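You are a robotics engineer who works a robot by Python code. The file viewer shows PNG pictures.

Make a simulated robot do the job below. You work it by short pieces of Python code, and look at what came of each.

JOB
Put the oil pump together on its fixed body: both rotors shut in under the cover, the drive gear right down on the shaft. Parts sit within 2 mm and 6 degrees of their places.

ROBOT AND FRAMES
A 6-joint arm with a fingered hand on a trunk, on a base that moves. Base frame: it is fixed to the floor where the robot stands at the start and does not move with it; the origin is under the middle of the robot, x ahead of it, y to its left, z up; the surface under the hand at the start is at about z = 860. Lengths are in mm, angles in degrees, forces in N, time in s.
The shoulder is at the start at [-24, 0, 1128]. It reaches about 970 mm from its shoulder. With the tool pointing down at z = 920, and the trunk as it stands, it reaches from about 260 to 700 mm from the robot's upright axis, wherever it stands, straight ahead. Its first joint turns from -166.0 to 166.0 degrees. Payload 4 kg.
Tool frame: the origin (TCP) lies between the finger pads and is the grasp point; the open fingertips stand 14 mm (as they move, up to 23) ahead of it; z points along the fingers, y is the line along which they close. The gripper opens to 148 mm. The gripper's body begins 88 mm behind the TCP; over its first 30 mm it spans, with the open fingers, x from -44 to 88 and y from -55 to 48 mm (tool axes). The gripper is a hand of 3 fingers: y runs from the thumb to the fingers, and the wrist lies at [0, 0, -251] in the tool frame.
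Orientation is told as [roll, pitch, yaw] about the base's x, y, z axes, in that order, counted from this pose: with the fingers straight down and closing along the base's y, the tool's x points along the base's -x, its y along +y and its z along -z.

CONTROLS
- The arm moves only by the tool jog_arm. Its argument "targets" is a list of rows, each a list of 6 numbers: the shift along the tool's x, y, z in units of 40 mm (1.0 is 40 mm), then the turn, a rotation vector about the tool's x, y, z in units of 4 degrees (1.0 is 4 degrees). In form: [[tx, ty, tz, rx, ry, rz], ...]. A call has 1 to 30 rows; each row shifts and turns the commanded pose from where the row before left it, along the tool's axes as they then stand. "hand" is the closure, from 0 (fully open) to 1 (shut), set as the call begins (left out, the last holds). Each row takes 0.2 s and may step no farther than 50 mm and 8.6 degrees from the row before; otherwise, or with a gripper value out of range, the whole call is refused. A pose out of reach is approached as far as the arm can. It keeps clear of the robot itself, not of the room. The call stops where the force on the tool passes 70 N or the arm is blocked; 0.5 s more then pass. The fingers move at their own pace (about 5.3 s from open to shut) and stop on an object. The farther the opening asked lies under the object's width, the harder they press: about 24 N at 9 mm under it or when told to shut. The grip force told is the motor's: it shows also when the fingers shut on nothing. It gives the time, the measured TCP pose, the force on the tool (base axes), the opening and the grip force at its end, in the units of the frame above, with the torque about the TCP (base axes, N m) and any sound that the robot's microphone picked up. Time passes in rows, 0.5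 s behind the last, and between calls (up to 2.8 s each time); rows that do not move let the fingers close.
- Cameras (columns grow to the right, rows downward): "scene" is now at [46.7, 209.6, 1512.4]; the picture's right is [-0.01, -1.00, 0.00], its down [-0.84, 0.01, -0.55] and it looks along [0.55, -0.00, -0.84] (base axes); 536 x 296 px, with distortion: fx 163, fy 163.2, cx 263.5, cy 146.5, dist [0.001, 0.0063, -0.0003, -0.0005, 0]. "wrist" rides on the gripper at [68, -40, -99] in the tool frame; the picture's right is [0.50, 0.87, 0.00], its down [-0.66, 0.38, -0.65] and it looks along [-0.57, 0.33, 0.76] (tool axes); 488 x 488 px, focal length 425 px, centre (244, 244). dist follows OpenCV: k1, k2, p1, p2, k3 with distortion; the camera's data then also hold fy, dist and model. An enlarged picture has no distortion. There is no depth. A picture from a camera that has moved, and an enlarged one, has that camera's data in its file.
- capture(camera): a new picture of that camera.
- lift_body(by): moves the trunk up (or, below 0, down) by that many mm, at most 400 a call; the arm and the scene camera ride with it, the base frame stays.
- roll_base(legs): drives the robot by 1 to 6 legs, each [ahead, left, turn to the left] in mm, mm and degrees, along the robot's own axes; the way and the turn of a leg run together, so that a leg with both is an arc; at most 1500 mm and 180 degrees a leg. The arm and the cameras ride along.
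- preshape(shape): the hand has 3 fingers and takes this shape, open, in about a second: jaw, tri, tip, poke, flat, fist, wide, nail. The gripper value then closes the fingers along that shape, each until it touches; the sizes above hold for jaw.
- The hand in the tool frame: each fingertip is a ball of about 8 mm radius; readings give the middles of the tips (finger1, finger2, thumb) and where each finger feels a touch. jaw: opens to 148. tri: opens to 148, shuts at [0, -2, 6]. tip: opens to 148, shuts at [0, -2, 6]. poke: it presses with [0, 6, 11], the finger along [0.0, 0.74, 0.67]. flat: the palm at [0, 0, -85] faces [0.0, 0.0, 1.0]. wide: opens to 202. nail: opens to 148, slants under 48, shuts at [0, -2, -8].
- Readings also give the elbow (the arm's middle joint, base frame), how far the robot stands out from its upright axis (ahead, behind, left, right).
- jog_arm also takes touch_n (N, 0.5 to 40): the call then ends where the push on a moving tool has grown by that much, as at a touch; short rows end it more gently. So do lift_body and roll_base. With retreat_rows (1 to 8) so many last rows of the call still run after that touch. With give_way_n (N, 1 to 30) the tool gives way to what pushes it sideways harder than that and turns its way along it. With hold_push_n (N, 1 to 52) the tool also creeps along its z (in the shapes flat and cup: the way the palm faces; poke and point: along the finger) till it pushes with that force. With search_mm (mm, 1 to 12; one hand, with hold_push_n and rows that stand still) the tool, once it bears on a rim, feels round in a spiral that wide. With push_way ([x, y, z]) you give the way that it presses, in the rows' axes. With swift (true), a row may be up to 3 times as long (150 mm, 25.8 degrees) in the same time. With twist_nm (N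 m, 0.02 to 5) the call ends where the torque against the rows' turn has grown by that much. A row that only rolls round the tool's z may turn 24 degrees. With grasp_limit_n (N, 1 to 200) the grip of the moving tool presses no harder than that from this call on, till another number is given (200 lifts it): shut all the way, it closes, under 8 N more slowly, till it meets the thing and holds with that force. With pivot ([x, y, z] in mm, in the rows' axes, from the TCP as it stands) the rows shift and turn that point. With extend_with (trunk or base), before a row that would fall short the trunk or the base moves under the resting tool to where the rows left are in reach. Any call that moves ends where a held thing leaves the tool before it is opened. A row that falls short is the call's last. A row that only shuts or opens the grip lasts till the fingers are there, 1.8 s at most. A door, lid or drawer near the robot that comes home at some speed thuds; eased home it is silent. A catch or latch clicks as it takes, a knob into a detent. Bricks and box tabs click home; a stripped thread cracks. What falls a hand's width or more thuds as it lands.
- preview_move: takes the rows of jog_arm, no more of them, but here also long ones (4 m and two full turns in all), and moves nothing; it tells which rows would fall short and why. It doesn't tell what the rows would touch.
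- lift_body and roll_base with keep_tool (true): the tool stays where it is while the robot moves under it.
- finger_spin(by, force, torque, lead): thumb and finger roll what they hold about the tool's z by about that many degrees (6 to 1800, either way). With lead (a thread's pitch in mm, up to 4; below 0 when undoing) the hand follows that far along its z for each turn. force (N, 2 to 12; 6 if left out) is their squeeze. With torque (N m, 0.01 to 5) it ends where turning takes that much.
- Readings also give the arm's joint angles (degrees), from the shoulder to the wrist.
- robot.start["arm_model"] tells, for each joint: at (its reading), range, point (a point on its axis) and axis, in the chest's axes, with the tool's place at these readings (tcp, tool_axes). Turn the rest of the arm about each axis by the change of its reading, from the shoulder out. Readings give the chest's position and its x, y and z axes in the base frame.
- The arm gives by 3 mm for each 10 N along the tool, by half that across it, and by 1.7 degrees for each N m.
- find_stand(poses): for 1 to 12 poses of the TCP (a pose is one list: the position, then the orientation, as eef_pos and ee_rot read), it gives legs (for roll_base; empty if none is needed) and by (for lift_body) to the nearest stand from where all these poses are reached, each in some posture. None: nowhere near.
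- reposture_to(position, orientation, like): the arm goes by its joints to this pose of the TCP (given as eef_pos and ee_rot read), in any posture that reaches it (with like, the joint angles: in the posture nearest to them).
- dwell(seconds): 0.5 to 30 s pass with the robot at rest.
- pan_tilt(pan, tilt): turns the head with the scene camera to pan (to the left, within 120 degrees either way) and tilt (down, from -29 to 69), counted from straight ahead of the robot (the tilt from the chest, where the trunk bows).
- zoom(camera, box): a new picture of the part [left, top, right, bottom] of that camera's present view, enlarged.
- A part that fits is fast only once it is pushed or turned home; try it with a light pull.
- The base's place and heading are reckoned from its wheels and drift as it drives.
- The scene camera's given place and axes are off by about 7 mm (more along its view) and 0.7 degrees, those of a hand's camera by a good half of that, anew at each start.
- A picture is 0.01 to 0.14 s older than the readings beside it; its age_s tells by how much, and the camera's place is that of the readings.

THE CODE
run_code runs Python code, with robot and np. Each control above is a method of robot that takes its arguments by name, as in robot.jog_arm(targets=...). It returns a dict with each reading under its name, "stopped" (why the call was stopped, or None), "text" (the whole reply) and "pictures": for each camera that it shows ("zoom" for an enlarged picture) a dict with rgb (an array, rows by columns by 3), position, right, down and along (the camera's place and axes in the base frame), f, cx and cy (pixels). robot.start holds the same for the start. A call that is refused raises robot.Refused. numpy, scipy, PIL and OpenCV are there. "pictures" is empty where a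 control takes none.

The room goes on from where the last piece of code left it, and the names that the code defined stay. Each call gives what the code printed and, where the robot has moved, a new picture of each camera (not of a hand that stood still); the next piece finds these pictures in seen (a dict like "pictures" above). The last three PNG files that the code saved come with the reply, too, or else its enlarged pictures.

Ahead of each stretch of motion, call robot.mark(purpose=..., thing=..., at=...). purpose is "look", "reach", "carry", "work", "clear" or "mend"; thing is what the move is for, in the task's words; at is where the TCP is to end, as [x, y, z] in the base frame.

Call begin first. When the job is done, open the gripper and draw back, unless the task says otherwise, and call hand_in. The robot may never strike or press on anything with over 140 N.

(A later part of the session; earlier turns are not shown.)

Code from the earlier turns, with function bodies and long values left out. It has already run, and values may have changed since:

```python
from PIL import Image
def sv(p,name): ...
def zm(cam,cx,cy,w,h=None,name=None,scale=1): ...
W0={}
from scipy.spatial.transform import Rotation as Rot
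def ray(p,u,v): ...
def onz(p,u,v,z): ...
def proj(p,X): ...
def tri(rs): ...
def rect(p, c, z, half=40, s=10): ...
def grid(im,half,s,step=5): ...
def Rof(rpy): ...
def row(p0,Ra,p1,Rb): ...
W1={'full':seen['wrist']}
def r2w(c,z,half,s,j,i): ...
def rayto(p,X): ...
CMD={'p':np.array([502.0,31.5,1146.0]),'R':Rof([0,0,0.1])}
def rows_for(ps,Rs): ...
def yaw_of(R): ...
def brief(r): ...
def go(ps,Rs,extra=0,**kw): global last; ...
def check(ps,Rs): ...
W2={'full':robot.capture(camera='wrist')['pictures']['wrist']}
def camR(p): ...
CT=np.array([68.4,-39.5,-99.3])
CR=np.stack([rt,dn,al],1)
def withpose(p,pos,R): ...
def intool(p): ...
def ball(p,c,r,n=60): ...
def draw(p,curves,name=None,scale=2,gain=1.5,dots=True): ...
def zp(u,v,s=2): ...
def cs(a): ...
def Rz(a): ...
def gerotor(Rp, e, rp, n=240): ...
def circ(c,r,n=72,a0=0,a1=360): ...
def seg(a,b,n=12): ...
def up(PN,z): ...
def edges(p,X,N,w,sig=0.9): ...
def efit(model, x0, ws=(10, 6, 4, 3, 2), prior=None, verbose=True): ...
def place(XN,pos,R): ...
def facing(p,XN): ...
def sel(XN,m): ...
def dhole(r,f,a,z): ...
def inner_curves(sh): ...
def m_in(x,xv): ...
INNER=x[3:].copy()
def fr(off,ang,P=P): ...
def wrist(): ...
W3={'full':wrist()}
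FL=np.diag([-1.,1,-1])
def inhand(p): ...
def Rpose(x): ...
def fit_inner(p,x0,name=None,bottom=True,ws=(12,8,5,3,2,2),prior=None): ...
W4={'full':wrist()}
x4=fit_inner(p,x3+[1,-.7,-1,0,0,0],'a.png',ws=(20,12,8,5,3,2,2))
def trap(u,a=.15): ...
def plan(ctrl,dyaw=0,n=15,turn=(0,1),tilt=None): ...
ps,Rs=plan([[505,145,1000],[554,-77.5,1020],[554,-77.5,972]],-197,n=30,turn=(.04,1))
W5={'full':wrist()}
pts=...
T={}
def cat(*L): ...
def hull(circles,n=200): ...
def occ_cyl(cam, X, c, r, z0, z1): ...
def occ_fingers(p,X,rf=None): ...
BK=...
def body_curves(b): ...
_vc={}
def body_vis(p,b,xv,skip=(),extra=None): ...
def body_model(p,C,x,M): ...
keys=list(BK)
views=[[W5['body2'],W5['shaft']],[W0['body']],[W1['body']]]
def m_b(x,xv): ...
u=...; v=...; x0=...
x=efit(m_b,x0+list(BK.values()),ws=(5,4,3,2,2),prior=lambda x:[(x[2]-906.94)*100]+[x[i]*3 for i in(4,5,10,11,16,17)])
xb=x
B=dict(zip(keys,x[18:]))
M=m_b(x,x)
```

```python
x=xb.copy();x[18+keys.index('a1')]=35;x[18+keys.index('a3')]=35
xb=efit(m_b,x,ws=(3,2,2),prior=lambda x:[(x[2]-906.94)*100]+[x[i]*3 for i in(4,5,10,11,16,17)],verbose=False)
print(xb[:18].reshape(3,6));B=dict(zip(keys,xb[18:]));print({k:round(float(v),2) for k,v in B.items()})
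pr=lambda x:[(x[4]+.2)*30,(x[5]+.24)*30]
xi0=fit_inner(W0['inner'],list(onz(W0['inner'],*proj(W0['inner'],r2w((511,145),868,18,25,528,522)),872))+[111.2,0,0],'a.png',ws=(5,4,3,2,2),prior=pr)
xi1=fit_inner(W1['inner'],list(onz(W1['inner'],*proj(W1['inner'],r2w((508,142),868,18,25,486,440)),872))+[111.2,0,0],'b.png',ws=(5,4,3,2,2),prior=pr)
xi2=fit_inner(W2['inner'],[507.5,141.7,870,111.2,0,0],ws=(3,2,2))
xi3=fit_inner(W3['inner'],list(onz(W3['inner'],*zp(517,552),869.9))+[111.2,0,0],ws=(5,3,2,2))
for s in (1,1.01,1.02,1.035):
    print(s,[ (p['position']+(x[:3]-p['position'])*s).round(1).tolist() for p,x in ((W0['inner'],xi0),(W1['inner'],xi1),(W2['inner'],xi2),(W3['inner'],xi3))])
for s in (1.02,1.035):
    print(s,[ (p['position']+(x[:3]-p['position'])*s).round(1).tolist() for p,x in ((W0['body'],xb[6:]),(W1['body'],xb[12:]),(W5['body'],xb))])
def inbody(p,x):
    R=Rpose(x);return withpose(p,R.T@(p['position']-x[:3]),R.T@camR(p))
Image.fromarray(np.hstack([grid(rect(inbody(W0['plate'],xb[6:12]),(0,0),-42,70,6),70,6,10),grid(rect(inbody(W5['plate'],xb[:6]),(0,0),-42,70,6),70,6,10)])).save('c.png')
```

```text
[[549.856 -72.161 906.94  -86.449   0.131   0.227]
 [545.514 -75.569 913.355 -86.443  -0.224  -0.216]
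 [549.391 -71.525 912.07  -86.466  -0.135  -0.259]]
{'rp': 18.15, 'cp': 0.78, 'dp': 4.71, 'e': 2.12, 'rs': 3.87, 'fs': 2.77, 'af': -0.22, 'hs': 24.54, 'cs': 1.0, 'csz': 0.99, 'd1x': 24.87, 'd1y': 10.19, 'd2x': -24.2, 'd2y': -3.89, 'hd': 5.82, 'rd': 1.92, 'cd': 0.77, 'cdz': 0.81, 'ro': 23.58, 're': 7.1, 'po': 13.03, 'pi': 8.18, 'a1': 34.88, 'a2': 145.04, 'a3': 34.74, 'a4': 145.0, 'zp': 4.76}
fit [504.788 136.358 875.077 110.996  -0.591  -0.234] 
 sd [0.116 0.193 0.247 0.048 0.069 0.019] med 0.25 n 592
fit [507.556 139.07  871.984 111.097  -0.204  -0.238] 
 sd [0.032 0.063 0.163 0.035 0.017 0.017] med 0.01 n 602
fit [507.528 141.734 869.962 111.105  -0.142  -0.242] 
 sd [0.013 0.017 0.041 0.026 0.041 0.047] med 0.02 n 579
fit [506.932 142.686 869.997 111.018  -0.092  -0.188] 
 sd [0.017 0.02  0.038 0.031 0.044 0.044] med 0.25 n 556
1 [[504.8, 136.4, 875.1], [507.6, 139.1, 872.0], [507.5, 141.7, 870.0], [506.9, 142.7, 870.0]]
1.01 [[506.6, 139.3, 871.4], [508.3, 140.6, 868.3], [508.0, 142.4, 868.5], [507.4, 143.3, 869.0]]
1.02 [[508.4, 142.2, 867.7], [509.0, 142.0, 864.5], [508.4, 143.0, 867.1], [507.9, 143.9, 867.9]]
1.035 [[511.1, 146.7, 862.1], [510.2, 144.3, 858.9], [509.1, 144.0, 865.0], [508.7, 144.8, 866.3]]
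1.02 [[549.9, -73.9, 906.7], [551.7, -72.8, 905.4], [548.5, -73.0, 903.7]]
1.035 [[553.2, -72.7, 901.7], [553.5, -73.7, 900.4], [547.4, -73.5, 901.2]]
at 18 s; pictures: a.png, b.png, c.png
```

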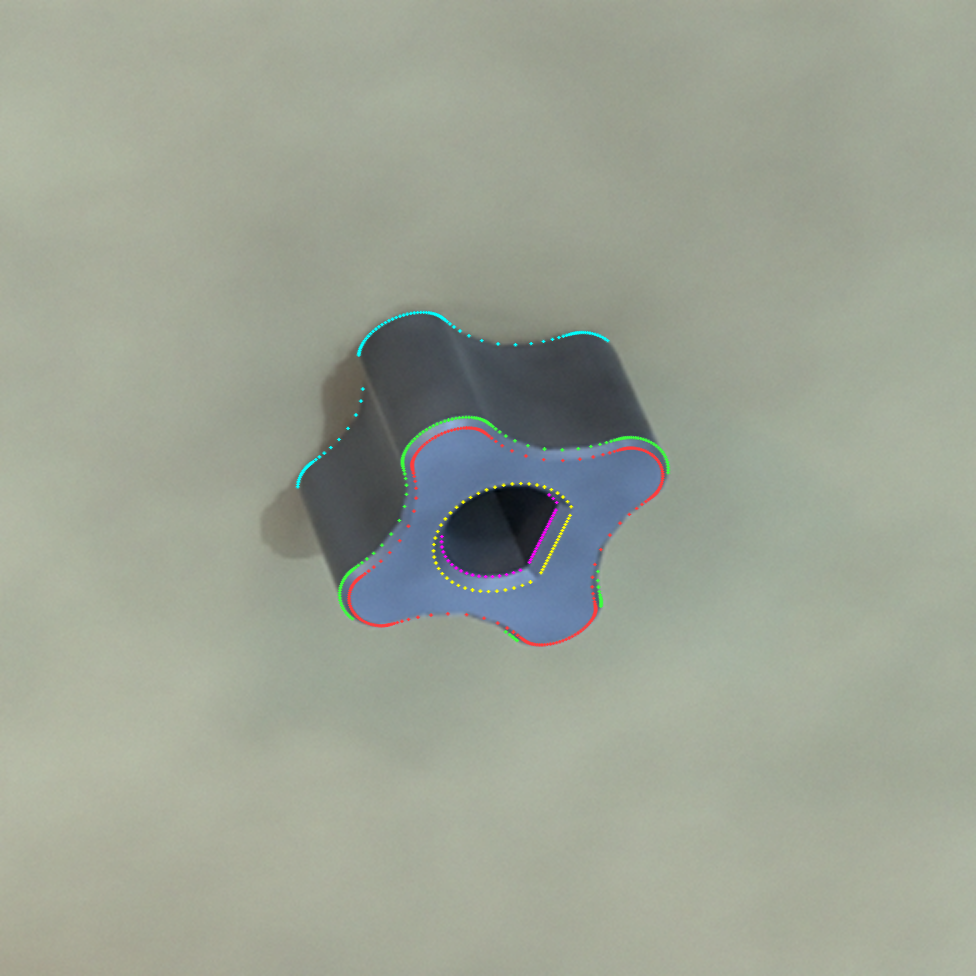

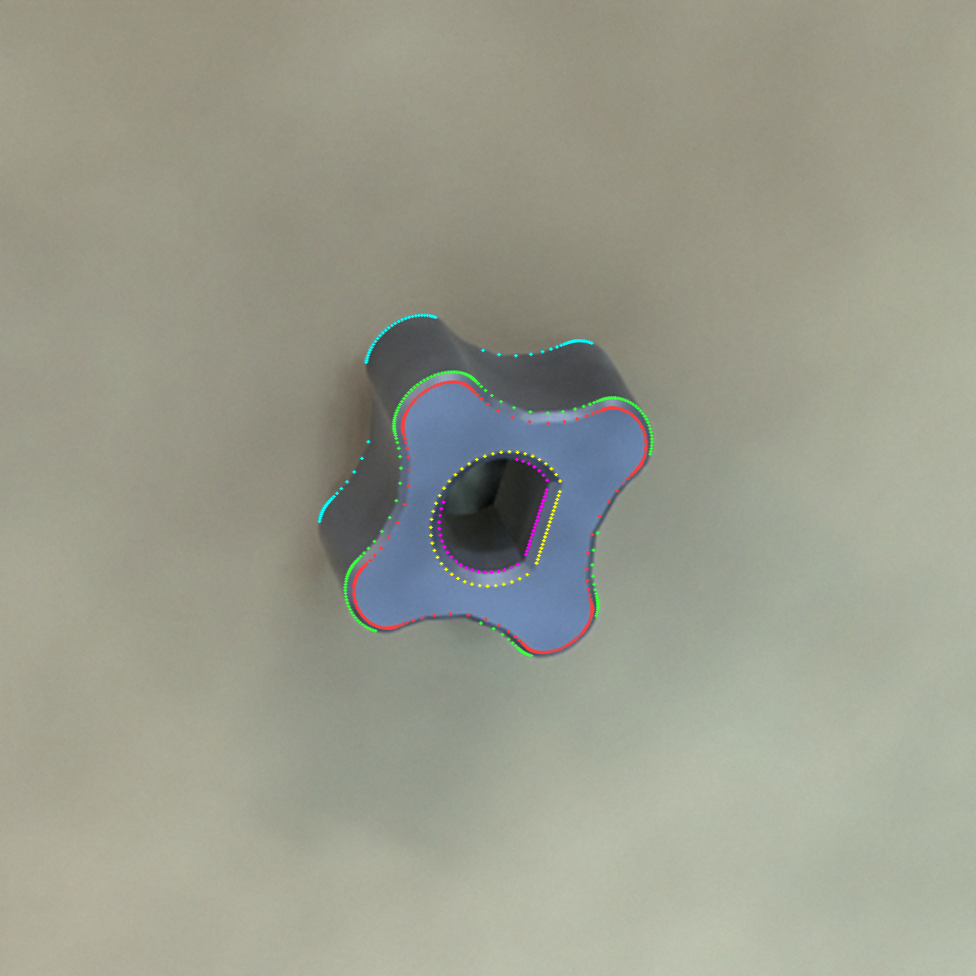

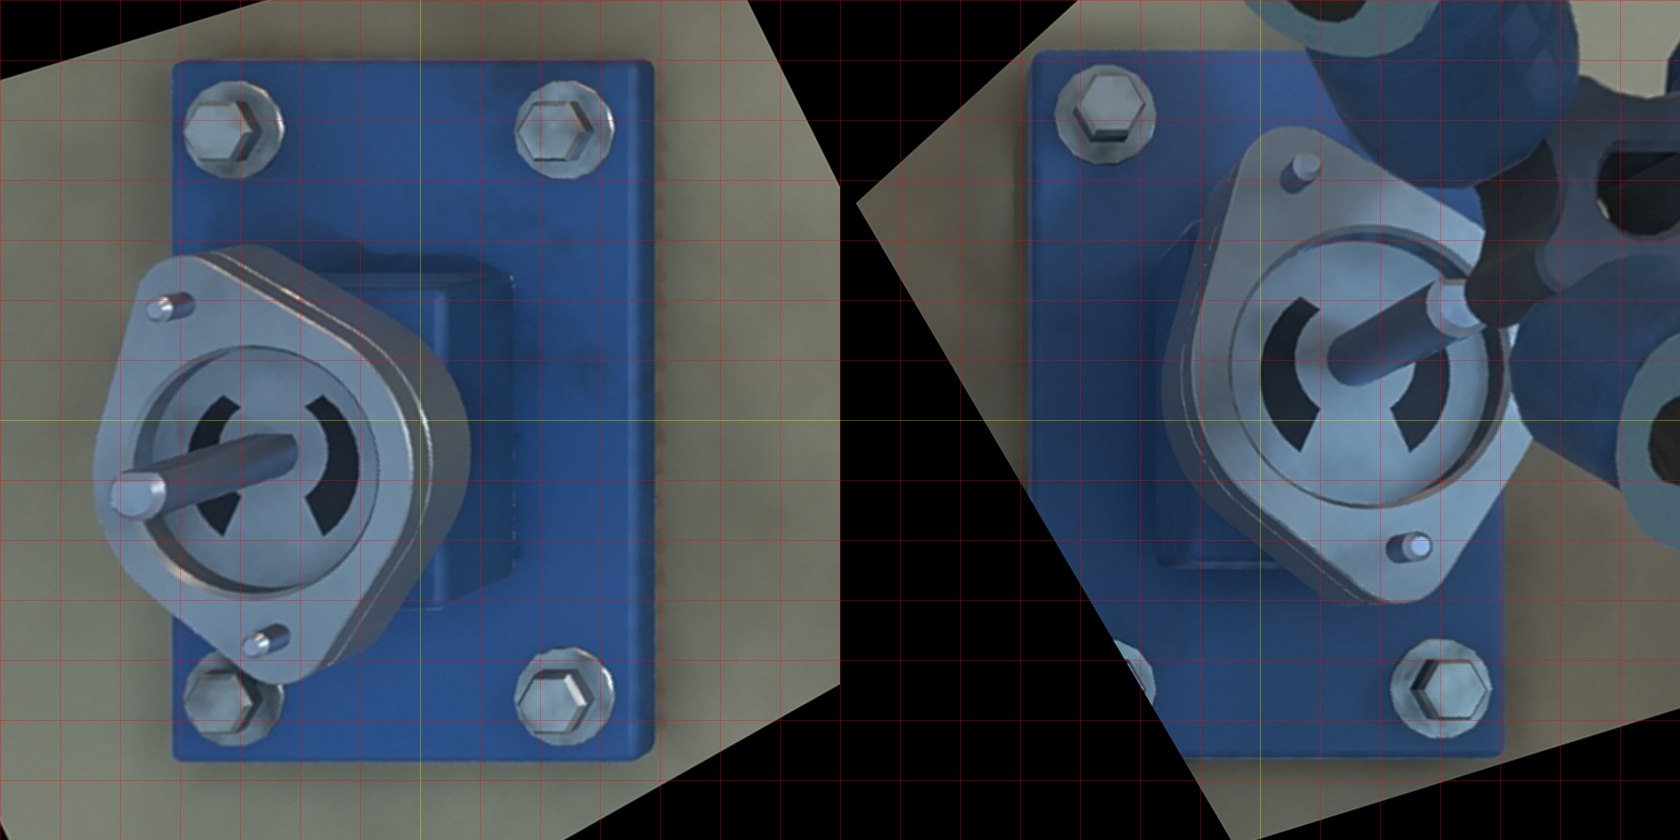

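```python
sB=1.035
B={k:(v if k in('af','a1','a2','a3','a4') else v*sB) for k,v in B.items()}
INNER0=INNER.copy();INNER=INNER0*1.01;INNER[6]=0
CT0,CR0=CT.copy(),CR.copy()
CT=FL@(FL@CT0+[-1.8,-.85,3.1]);CR=FL@Rot.from_rotvec([.16,.23,0],degrees=True).as_matrix()@FL@CR0
def conv(x,s):
    y=np.array(x,float);y[:3]=FL@CT+Rot.from_rotvec([.16,.23,0],degrees=True).apply(y[:3]-FL@CT0)*s;return y
def fit_inner(p,x0,name=None,bottom=True,ws=(12,8,5,3,2,2),prior=None,occ=None):
    cur=inner_curves(INNER)
    def m(x,xv):
        f=lambda x:[place(c,x[:3],Rpose(x)) for c in cur]
        key=(id(p),'in',tuple(xv))
        if key not in _vc:
            V=f(xv);F=[facing(p,v) for v in V];K=[F[0]<2,F[1]>-.3,F[2]<2,F[3]<.3,(F[4]>.2)&bottom]
            _vc[key]=[k&~occ_fingers(p,v[0])&(True if occ is None else ~occ(p,v[0])) for k,v in zip(K,V)]
        return [(p,)+sel(c,k) for c,k in zip(f(x),_vc[key]) if k.any()]
    x=efit(m,x0,ws=ws,prior=prior)
    if name: draw(p,[c[1] for c in m(x,x)],name)
    return x
def fit_body(ps,x0,name=None,skip=(),extra=None,ws=(10,6,4,3,2,2),tp=3):
    C=body_curves(B)
    m=lambda x,xv:[body_model(p,C,x,body_vis(p,B,xv,skip,extra)) for p in ps]
    x=efit(m,x0,ws=ws,prior=lambda x:[(x[4]-x0[4])*tp,(x[5]-x0[5])*tp])
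    if name: M=m(x,x);draw(M[0][0],[M[0][1]],name,gain=1.2)
    return x
def pose6(pos,R):
    z=R[:,2];ax=np.cross([0,0,1.],z);rv=ax/max(np.linalg.norm(ax),1e-12)*np.degrees(np.arccos(np.clip(z[2],-1,1)))
    Q=Rot.from_rotvec(rv,degrees=True).as_matrix().T@R
    return np.array([*pos,np.degrees(np.arctan2(Q[1,0],Q[0,0])),rv[0],rv[1]])
def w2h(x): H=CMD['R']@FL;return pose6(H.T@(np.array(x[:3])-CMD['p']),H.T@Rpose(x))
def h2w(x): H=CMD['R']@FL;return pose6(H@np.array(x[:3])+CMD['p'],H@Rpose(x))
W4['inner']['rf']=15.5
x4=fit_inner(inhand(W4['inner']),conv(x4,1.01),ws=(4,3,2,2))
x5=fit_inner(inhand(W5['inner']),x4,'a.png',ws=(4,3,2,2))
W5['inner2']=zm('wrist',234,203,85);W5['inner2']['rf']=15.5
x5=fit_inner(inhand(W5['inner2']),x5,'a.png',ws=(4,3,2,2))
BW=np.array([550,-73,904.3,-86.45,0,0])
b5=fit_body([inhand(W5['body2']),inhand(W5['shaft'])],w2h(BW),'b.png')
BW=h2w(b5);print('body',BW,'inner',h2w(x5))
print('shaft top',BW[:3]+Rpose(BW)@[B['e'],0,B['hs']],'rotor bottom',h2w(x5)[:3]+Rpose(h2w(x5))@[0,0,-INNER[8]])
print(INNER,{k:round(float(v),2) for k,v in B.items()})
```

```text
fit [-0.21  -2.762 -3.449 89.328  1.211  0.964] 
 sd [0.043 0.027 0.073 0.101 0.116 0.06 ] med 0.13 n 183
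fit [-0.26  -2.853 -3.434 89.542  1.513  0.197] 
 sd [0.042 0.027 0.071 0.093 0.118 0.06 ] med 0.09 n 192
fit [-0.326 -2.874 -3.327 89.584  1.543  0.233] 
 sd [0.031 0.02  0.054 0.07  0.088 0.043] med 0.22 n 192
fit [  3.861  -4.547 -68.239  89.467  -0.098   0.208] 
 sd [0.011 0.007 0.026 0.023 0.013 0.014] med 0.25 n 1060
body [549.816 -73.248 903.761 -86.333   0.113  -0.2  ] inner [554.114 -74.61  968.673 -86.216  -1.521  -0.345]
shaft top [549.868 -75.487 929.152] rotor bottom [554.189 -74.939 956.266]
[16.136  2.14   6.393  0.522  4.135  3.006  0.     0.737 12.412] {'rp': 18.78, 'cp': 0.8, 'dp': 4.87, 'e': 2.19, 'rs': 4.0, 'fs': 2.86, 'af': -0.22, 'hs': 25.39, 'cs': 1.04, 'csz': 1.02, 'd1x': 25.74, 'd1y': 10.54, 'd2x': -25.04, 'd2y': -4.02, 'hd': 6.03, 'rd': 1.99, 'cd': 0.8, 'cdz': 0.84, 'ro': 24.4, 're': 7.35, 'po': 13.48, 'pi': 8.47, 'a1': 34.88, 'a2': 145.04, 'a3': 34.74, 'a4': 145.0, 'zp': 4.92}
at 18 s; pictures: a.png, b.png
```

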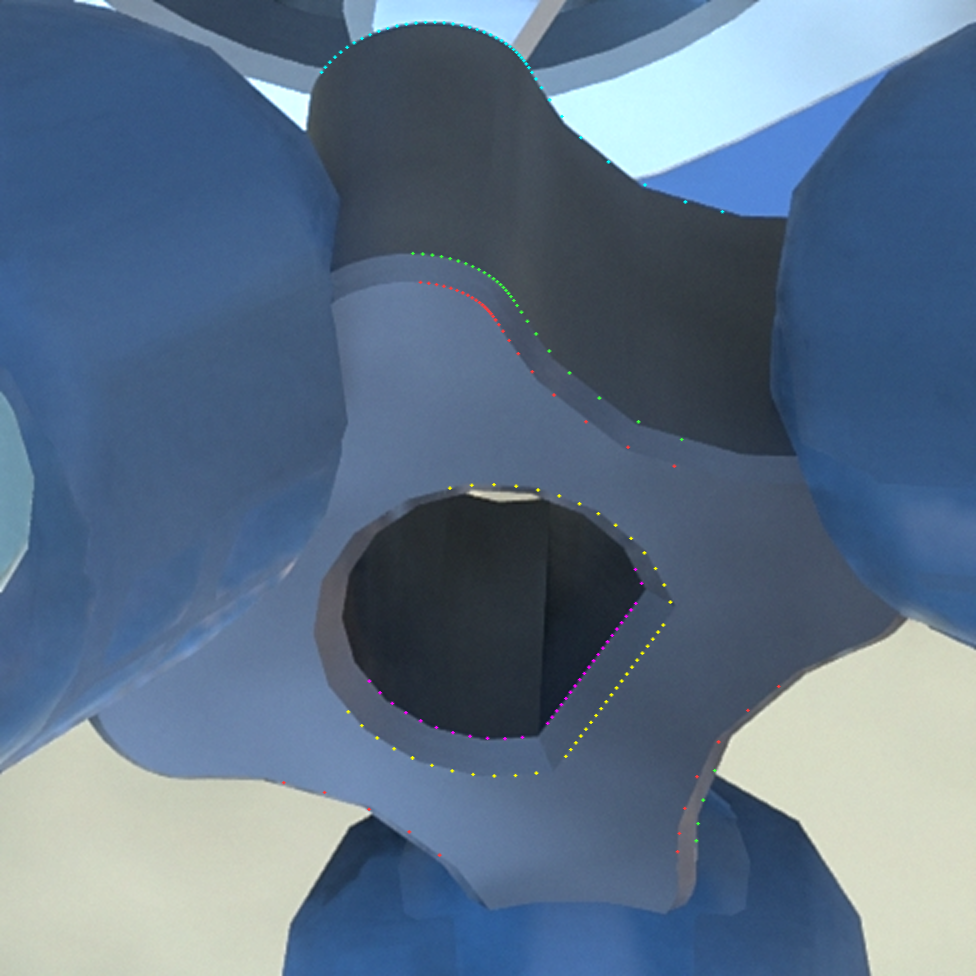

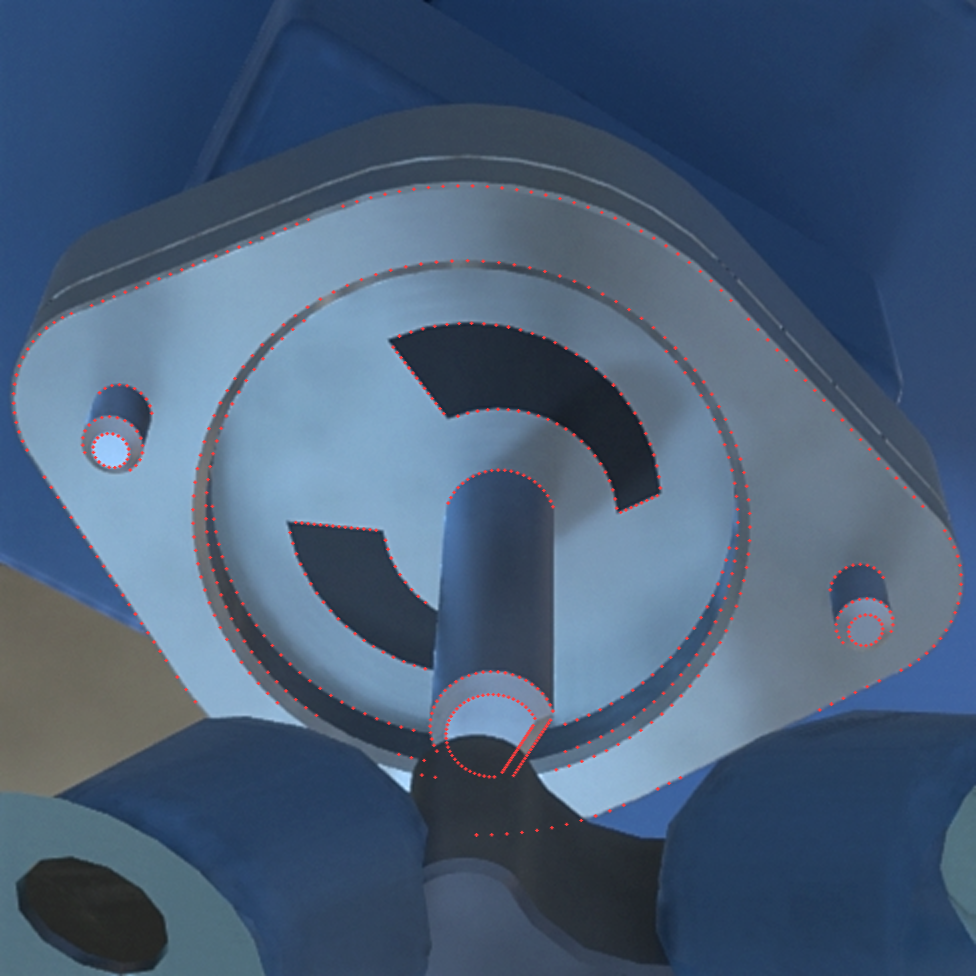

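```python
def hand_for(xpart_h,xbody_w,rel_pos,rel_yaw):
    # hand pose that puts the held part at rel_pos/rel_yaw in the body frame
    Rp=Rpose(xbody_w)@Rz(rel_yaw);pp=xbody_w[:3]+Rpose(xbody_w)@np.array(rel_pos,float)
    H=Rp@Rpose(xpart_h).T
    return pp-H@xpart_h[:3],H@FL
def delta(R1):
    d=pose6([0,0,0],R1@CMD['R'].T);return d[3],[d[4],d[5],0]
def rel(xp,xb): R=Rpose(xb);return pose6(R.T@(xp[:3]-xb[:3]),R.T@Rpose(xp))
xh=np.array([-0.2,-2.8,-3.5,89.55,1.4,0.2])
pt,Rt=hand_for(xh,BW,[B['e'],0,B['hs']+12.45+3],0);dy,tl=delta(Rt);print(pt,dy,tl)
robot.mark(purpose='carry',thing='inner rotor',at=[pt[0],pt[1],917])
ps,Rs=plan([pt+[0,0,10],pt],dy,n=6,tilt=tl)
go(ps,Rs)
W6={'body':zm('wrist',238,160,190),'inner':zm('wrist',234,203,85)}
for k in W6: W6[k]['rf']=15.5
x6=fit_inner(inhand(W6['inner']),x5,'a.png',ws=(4,3,2,2))
ex=lambda cam,X,k: occ_cyl(cam,X,(B['e'],0),12,28,41)
b6=fit_body([inhand(W6['body'])],w2h(BW),'b.png',extra=ex,tp=10)
print(h2w(b6),rel(x6,b6))
```

```text
[549.821 -78.415 948.027] -0.08040684119313098 [np.float64(1.4951996801269176), np.float64(0.09992834663736248), 0]
time: 19.8
eef_pos: [549.2, -78.1, 948.5]
ee_rot: [-1.3, -0.1, -175.9]
contact_force: [-0.7, 0.8, 0.3]
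torque: [0.0, -0.01, -0.01]
grip_width: 17.1
finger_force: 15.1
shape: jaw
fingertips: [[13.9, 6.8, 5.6], [-13.0, 8.3, 4.8], [-0.8, -15.5, 4.4]]
touch: [[8.4, 5.0, 5.6], [-9.5, 5.5, 5.8], [-0.1, -9.4, 4.7]]
joint angles: [27.4, 28.5, 0.0, 98.8, 6.3, 47.0, 54.4]
elbow: [311.8, 52.9, 1413.4]
joints allow a turn about the tool's z of: [110.0, -220.0]
trunk travel left (down, up): [-277.0, 40.0]
robot x, y, heading: [110.0, 152.1, 0.1]
stands out: [533.0, 276.0, 335.0, 291.0]
chest position: [54.8, 151.2, 1130.7]
chest axes: [[0.9915, 0.0001, -0.1302], [-0.0001, 1.0, 0.0], [0.1302, 0.0, 0.9915]]
head pan, tilt: [-0.3, 56.9]
CMD [549.821 -78.415 948.027] -175.88050808795427
fit [-0.61  -2.275 -3.071 91.028  0.061  0.049] 
 sd [0.032 0.02  0.054 0.055 0.079 0.04 ] med 0.22 n 198
fit [ -0.137  -3.828 -44.482  89.559   1.419   0.037] 
 sd [0.027 0.013 0.064 0.05  0.052 0.094] med 0.25 n 419
[549.606 -73.428 903.66  -86.322   0.083  -0.038] [ 2.574  0.519 41.36   1.468  0.002  1.358]
at 20 s; pictures: scene, wrist, a.png, b.png
```

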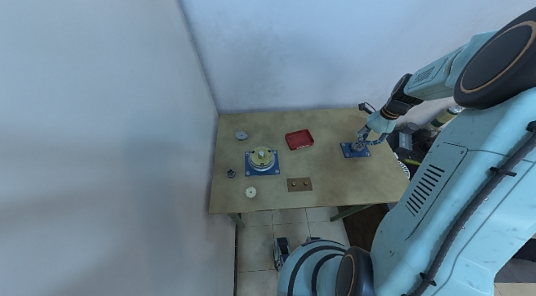

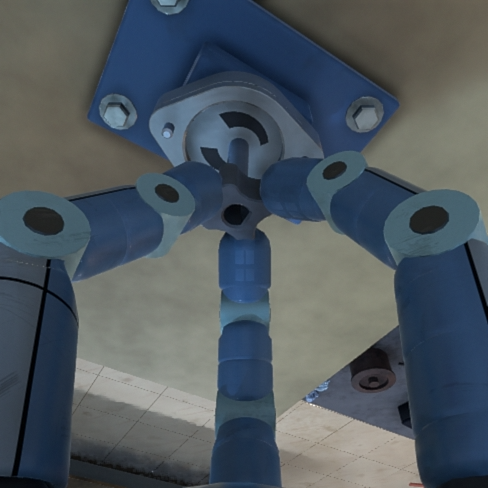

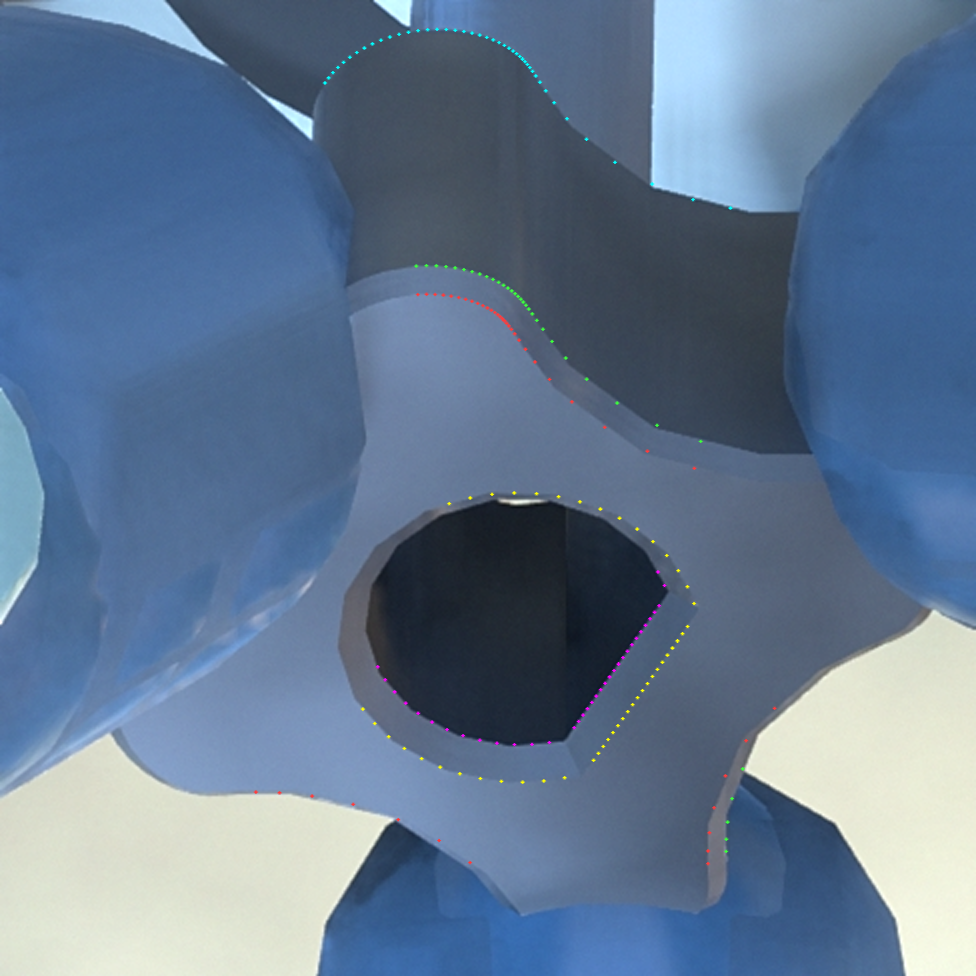

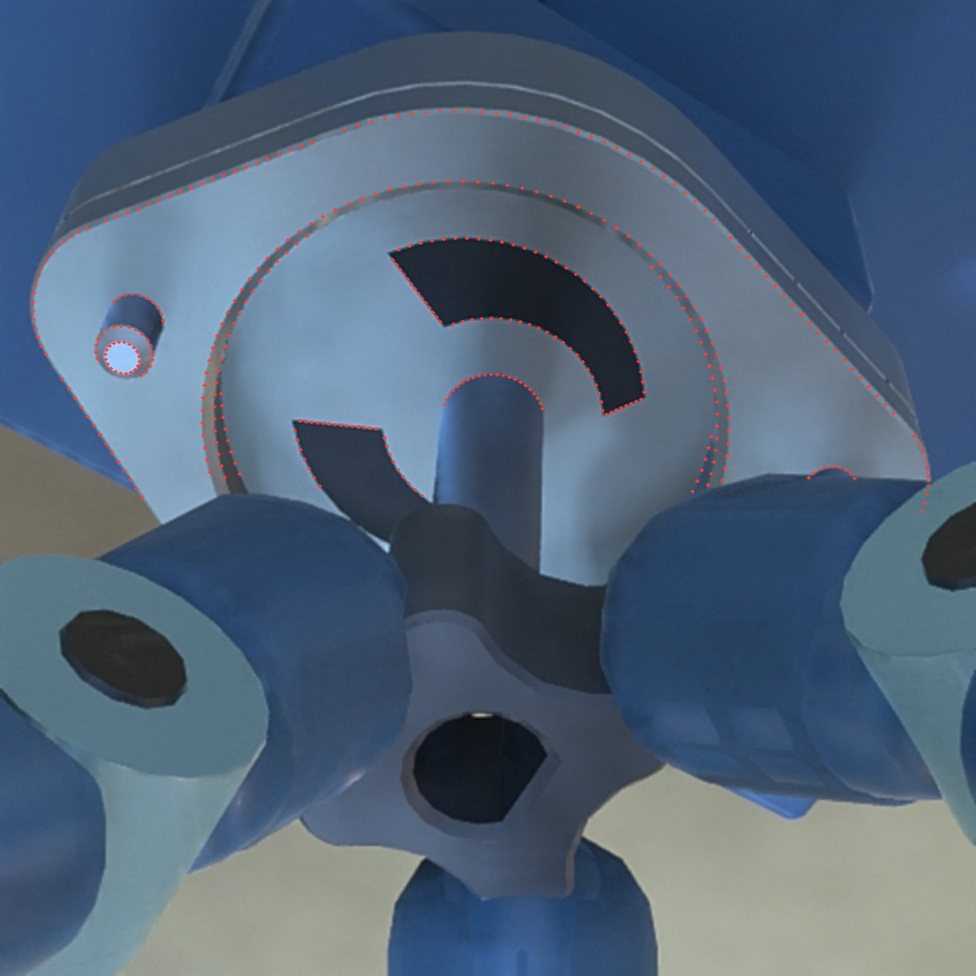

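```python
BW=h2w(b6);BW[4:]=0
xh=np.array([-0.35,-2.25,-3.3,90.8,0.3,0.1])
def descend(xh,xy,yaw,zs,nb=2):
    ps=[];Rs=[]
    p0,R1=hand_for(xh,BW,[*xy,zs[0]],yaw);off=CMD['p']-p0;off[2]=0
    rv=Rot.from_matrix(R1@CMD['R'].T).as_rotvec()
    for k,z in enumerate(zs):
        g=min(1,(k+1)/nb);p,_=hand_for(xh,BW,[*xy,z],yaw)
        ps.append(p+off*(1-g));Rs.append(Rot.from_rotvec(rv*g).as_matrix()@CMD['R'])
    return ps,Rs
zb=[27.8,26.7,25.8,25,24.2,23.3,22,20,17.5,15,12,9,6.5,4.5,3,1.8,1,0.3]
ps,Rs=descend(xh,(B['e'],0),0,np.array(zb)+12.45);print(ps[1],ps[-1])
go(ps,Rs,touch_n=4)
W7={'body':zm('wrist',240,195,230,name='b.png',scale=2),'inner':zm('wrist',234,203,85,name='a.png',scale=2)}
for k in W7: W7[k]['rf']=15.5
```

```text
[549.517 -77.899 946.099] [549.517 -77.899 919.699]
time: 23.9
eef_pos: [548.9, -77.3, 920.2]
ee_rot: [-0.4, 0.0, -177.2]
contact_force: [1.6, -0.3, 0.2]
torque: [0.0, 0.0, 0.02]
grip_width: 17.4
finger_force: 14.9
shape: jaw
fingertips: [[13.1, 8.3, 4.7], [-13.0, 8.3, 4.8], [-0.8, -15.5, 4.4]]
touch: [[9.3, 5.0, 4.1], [-9.1, 4.6, 4.9], [-0.3, -11.0, 4.8]]
joint angles: [26.7, 30.9, 0.0, 100.2, 5.4, 42.6, 56.7]
elbow: [321.5, 50.1, 1403.0]
joints allow a turn about the tool's z of: [110.0, -230.0]
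trunk travel left (down, up): [-277.0, 40.0]
robot x, y, heading: [110.0, 152.1, 0.1]
stands out: [534.0, 276.0, 335.0, 286.0]
chest position: [54.8, 151.1, 1130.7]
chest axes: [[0.9915, 0.0, -0.1303], [0.0, 1.0, 0.0], [0.1303, 0.0, 0.9915]]
head pan, tilt: [-0.3, 56.9]
CMD [549.517 -77.899 919.699] -177.12191584167044
at 24 s; pictures: scene, wrist, b.png, a.png
```

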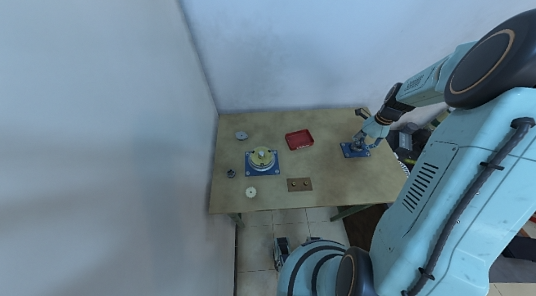

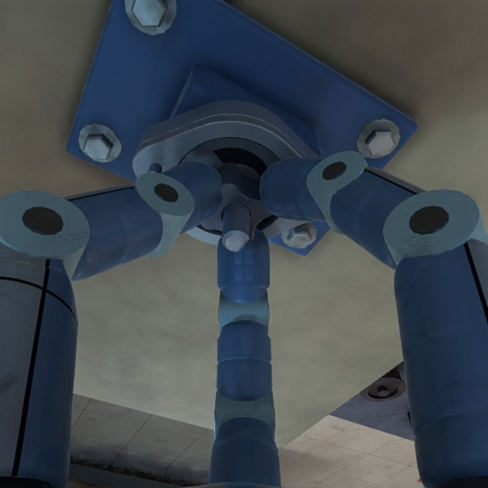

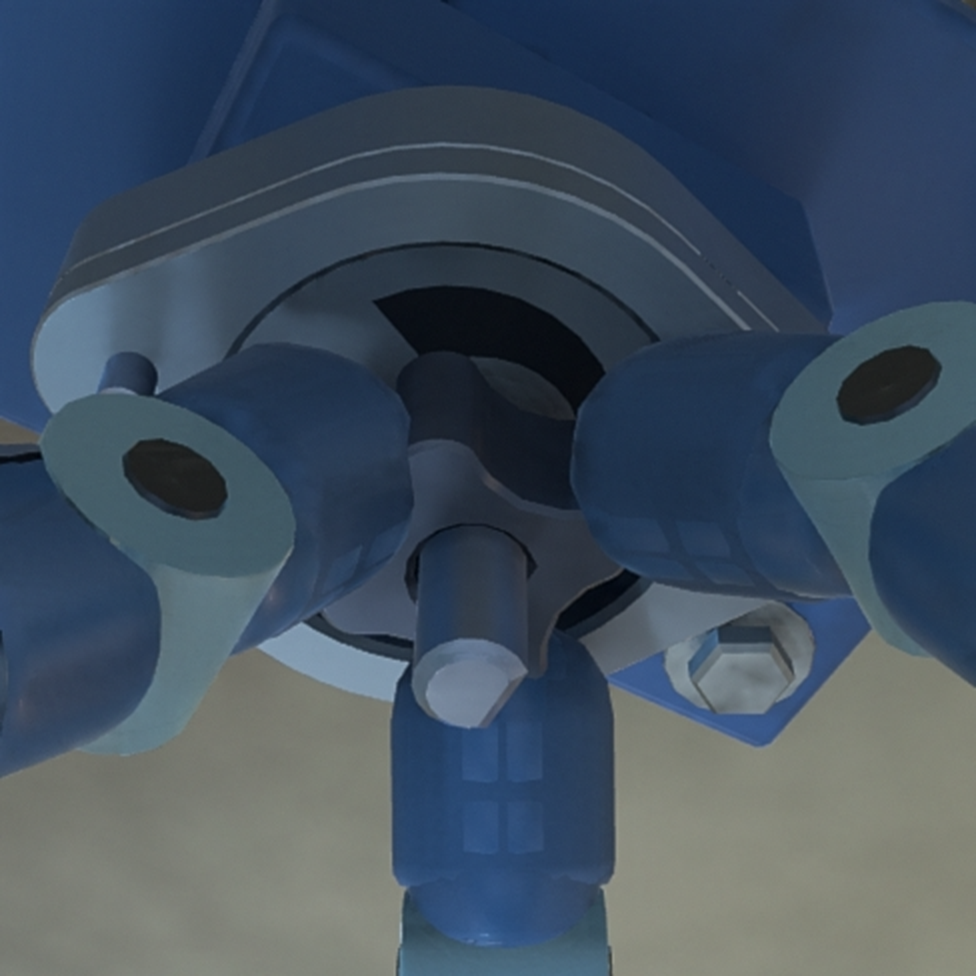

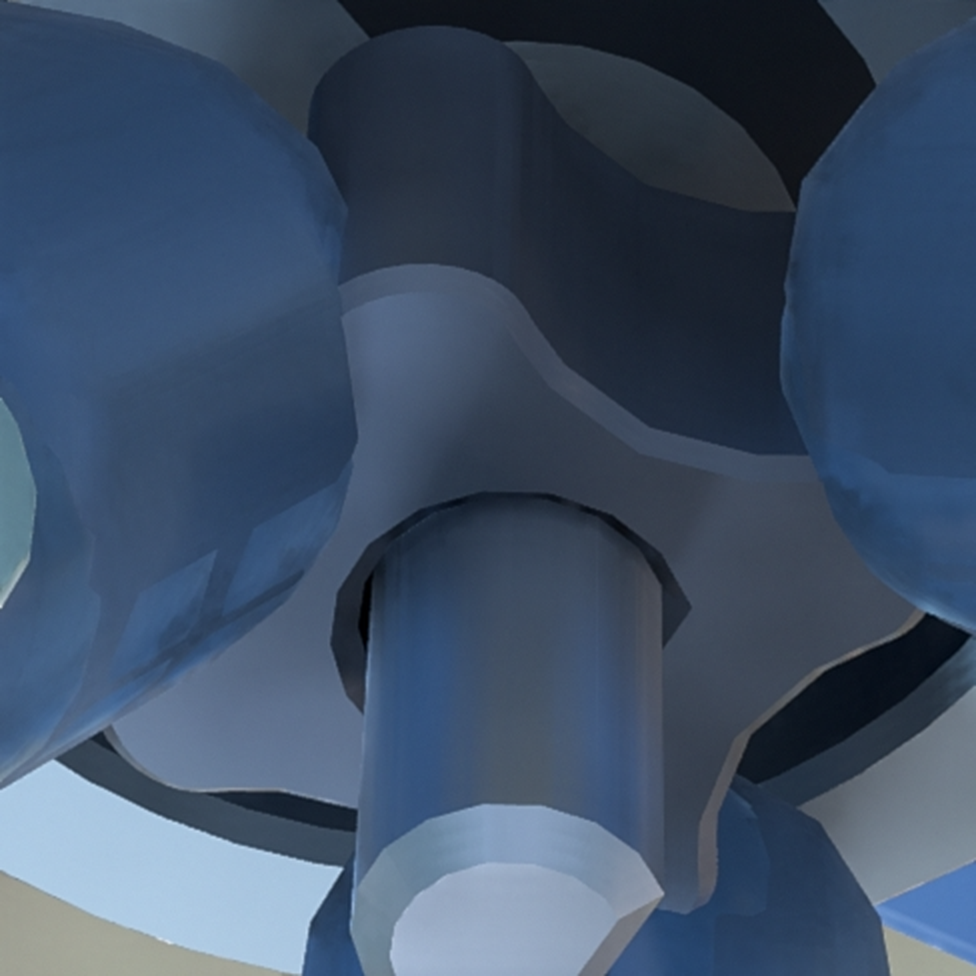

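```python
tgt=CMD['p']+[0,0,52]
robot.mark(purpose='clear',thing='inner rotor',at=tgt.tolist())
ps,Rs=plan([tgt],0,n=6)
ps=[CMD['p'].copy()]*3+ps;Rs=[CMD['R']]*3+Rs
go(ps,Rs,hand=0.81)
W8={'body':zm('wrist',238,118,165),'inner':zm('wrist',240,128,85)}
for k in W8: W8[k]['rf']=22
ex_in=lambda cam,X,k: occ_cyl(cam,X,(B['e'],0),12.3,-5,8)&(X[:,2]<8)
b8=fit_body([inhand(W8['body']),inhand(W8['inner'])],w2h(BW),'b.png',extra=ex_in)
def onbody(xb,pos,yaw): return pose6(xb[:3]+Rpose(xb)@np.array(pos,float),Rpose(xb)@Rz(yaw))
def shaft_occ(xb):
    R=Rpose(xb);return lambda p,X: occ_cyl(R.T@(p['position']-xb[:3]),(X-xb[:3])@R,(B['e'],0),4.4,-5,B['hs'])
x8=fit_inner(inhand(W8['inner']),onbody(b8,[B['e'],0,7.6],0),'a.png',occ=shaft_occ(b8),ws=(6,4,3,2,2))
print(h2w(b8),rel(x8,b8))
```

```text
time: 26.7
eef_pos: [549.5, -77.9, 972.5]
ee_rot: [-0.4, 0.0, -177.2]
contact_force: [0.8, 1.0, -0.9]
torque: [-0.01, -0.02, 0.0]
grip_width: 27.8
finger_force: 0.1
shape: jaw
fingertips: [[18.4, 10.4, 6.5], [-19.3, 11.0, 6.3], [0.2, -20.7, 4.5]]
joint angles: [27.1, 26.1, 0.0, 98.5, 4.9, 49.2, 57.1]
elbow: [301.9, 60.9, 1421.8]
joints allow a turn about the tool's z of: [110.0, -230.0]
trunk travel left (down, up): [-277.0, 40.0]
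robot x, y, heading: [110.0, 152.1, 0.1]
stands out: [534.0, 277.0, 335.0, 286.0]
chest position: [54.7, 151.2, 1130.7]
chest axes: [[0.9915, 0.0001, -0.1301], [-0.0001, 1.0, 0.0], [0.1301, 0.0, 0.9915]]
head pan, tilt: [-0.3, 56.9]
CMD [549.517 -77.899 971.699] -177.12191584167044
fit [ -0.44   -4.707 -68.017  90.775   0.344   0.109] 
 sd [0.012 0.008 0.027 0.025 0.012 0.014] med 0.25 n 967
fit [ -0.76   -2.745 -58.951  90.587   0.379   0.196] 
 sd [0.019 0.011 0.049 0.025 0.048 0.036] med 0.23 n 463
[549.584 -72.825 903.707 -86.348  -0.044  -0.011] [ 2.021  0.309  9.053 -0.187  0.086 -0.037]
at 27 s; pictures: scene, wrist, b.png, a.png
```

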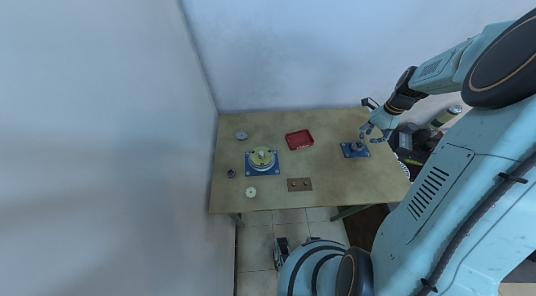

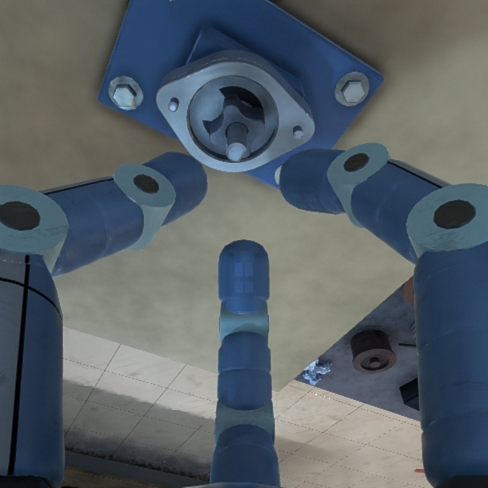

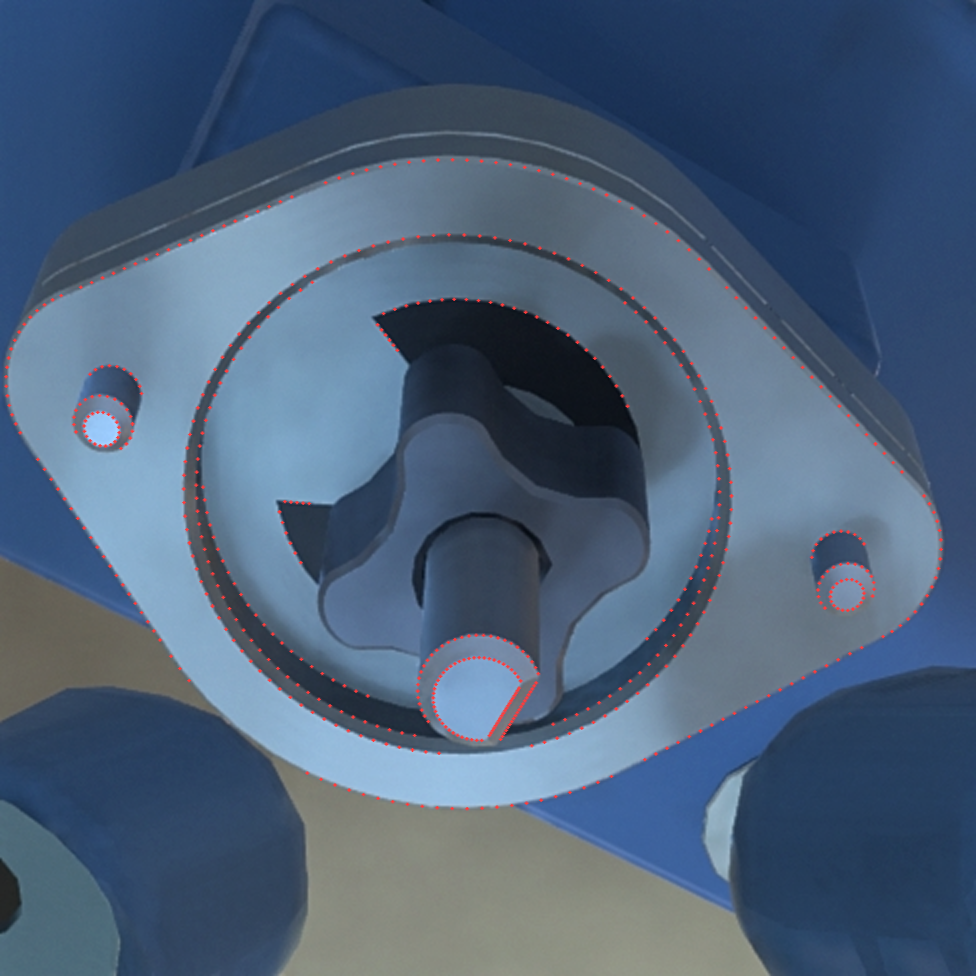

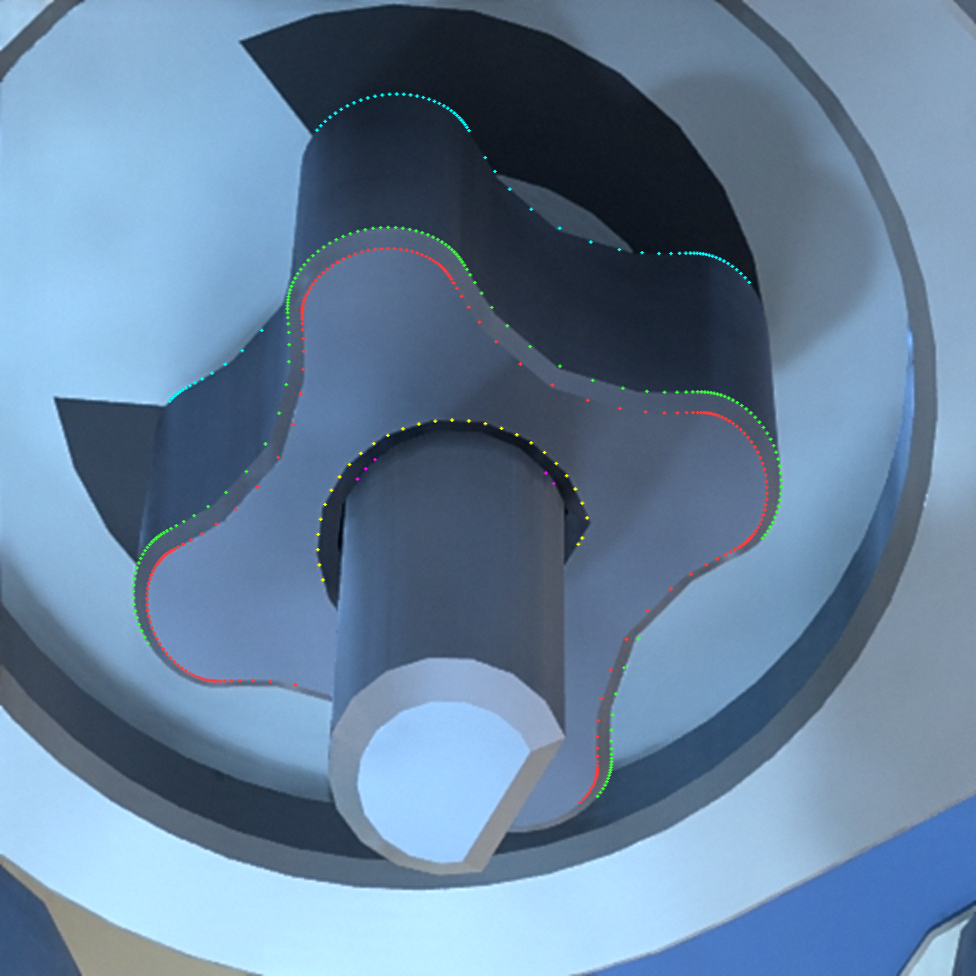

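```python
p=inhand(W8['inner']);M=body_model(p,body_curves(B),b8,body_vis(p,B,b8,(),ex_in));draw(p,[M[1]],'a.png',gain=1.2)
INNER=INNER0*1.017;INNER[6]=0
S8=zm('scene',357,146,30,18)
c=onz(S8,*proj(S8,[549.6,-73,903.7]),903.7)
Image.fromarray(grid(rect(S8,(549.6,-73),903.7,40,10),40,10,5)).save('b.png')
S8o=zm('scene',231,173.5,30,18)
Image.fromarray(grid(rect(S8o,(440,497),872,30,14),30,14,5)).save('c.png')
```

```text
at 27 s; pictures: a.png, b.png, c.png
```

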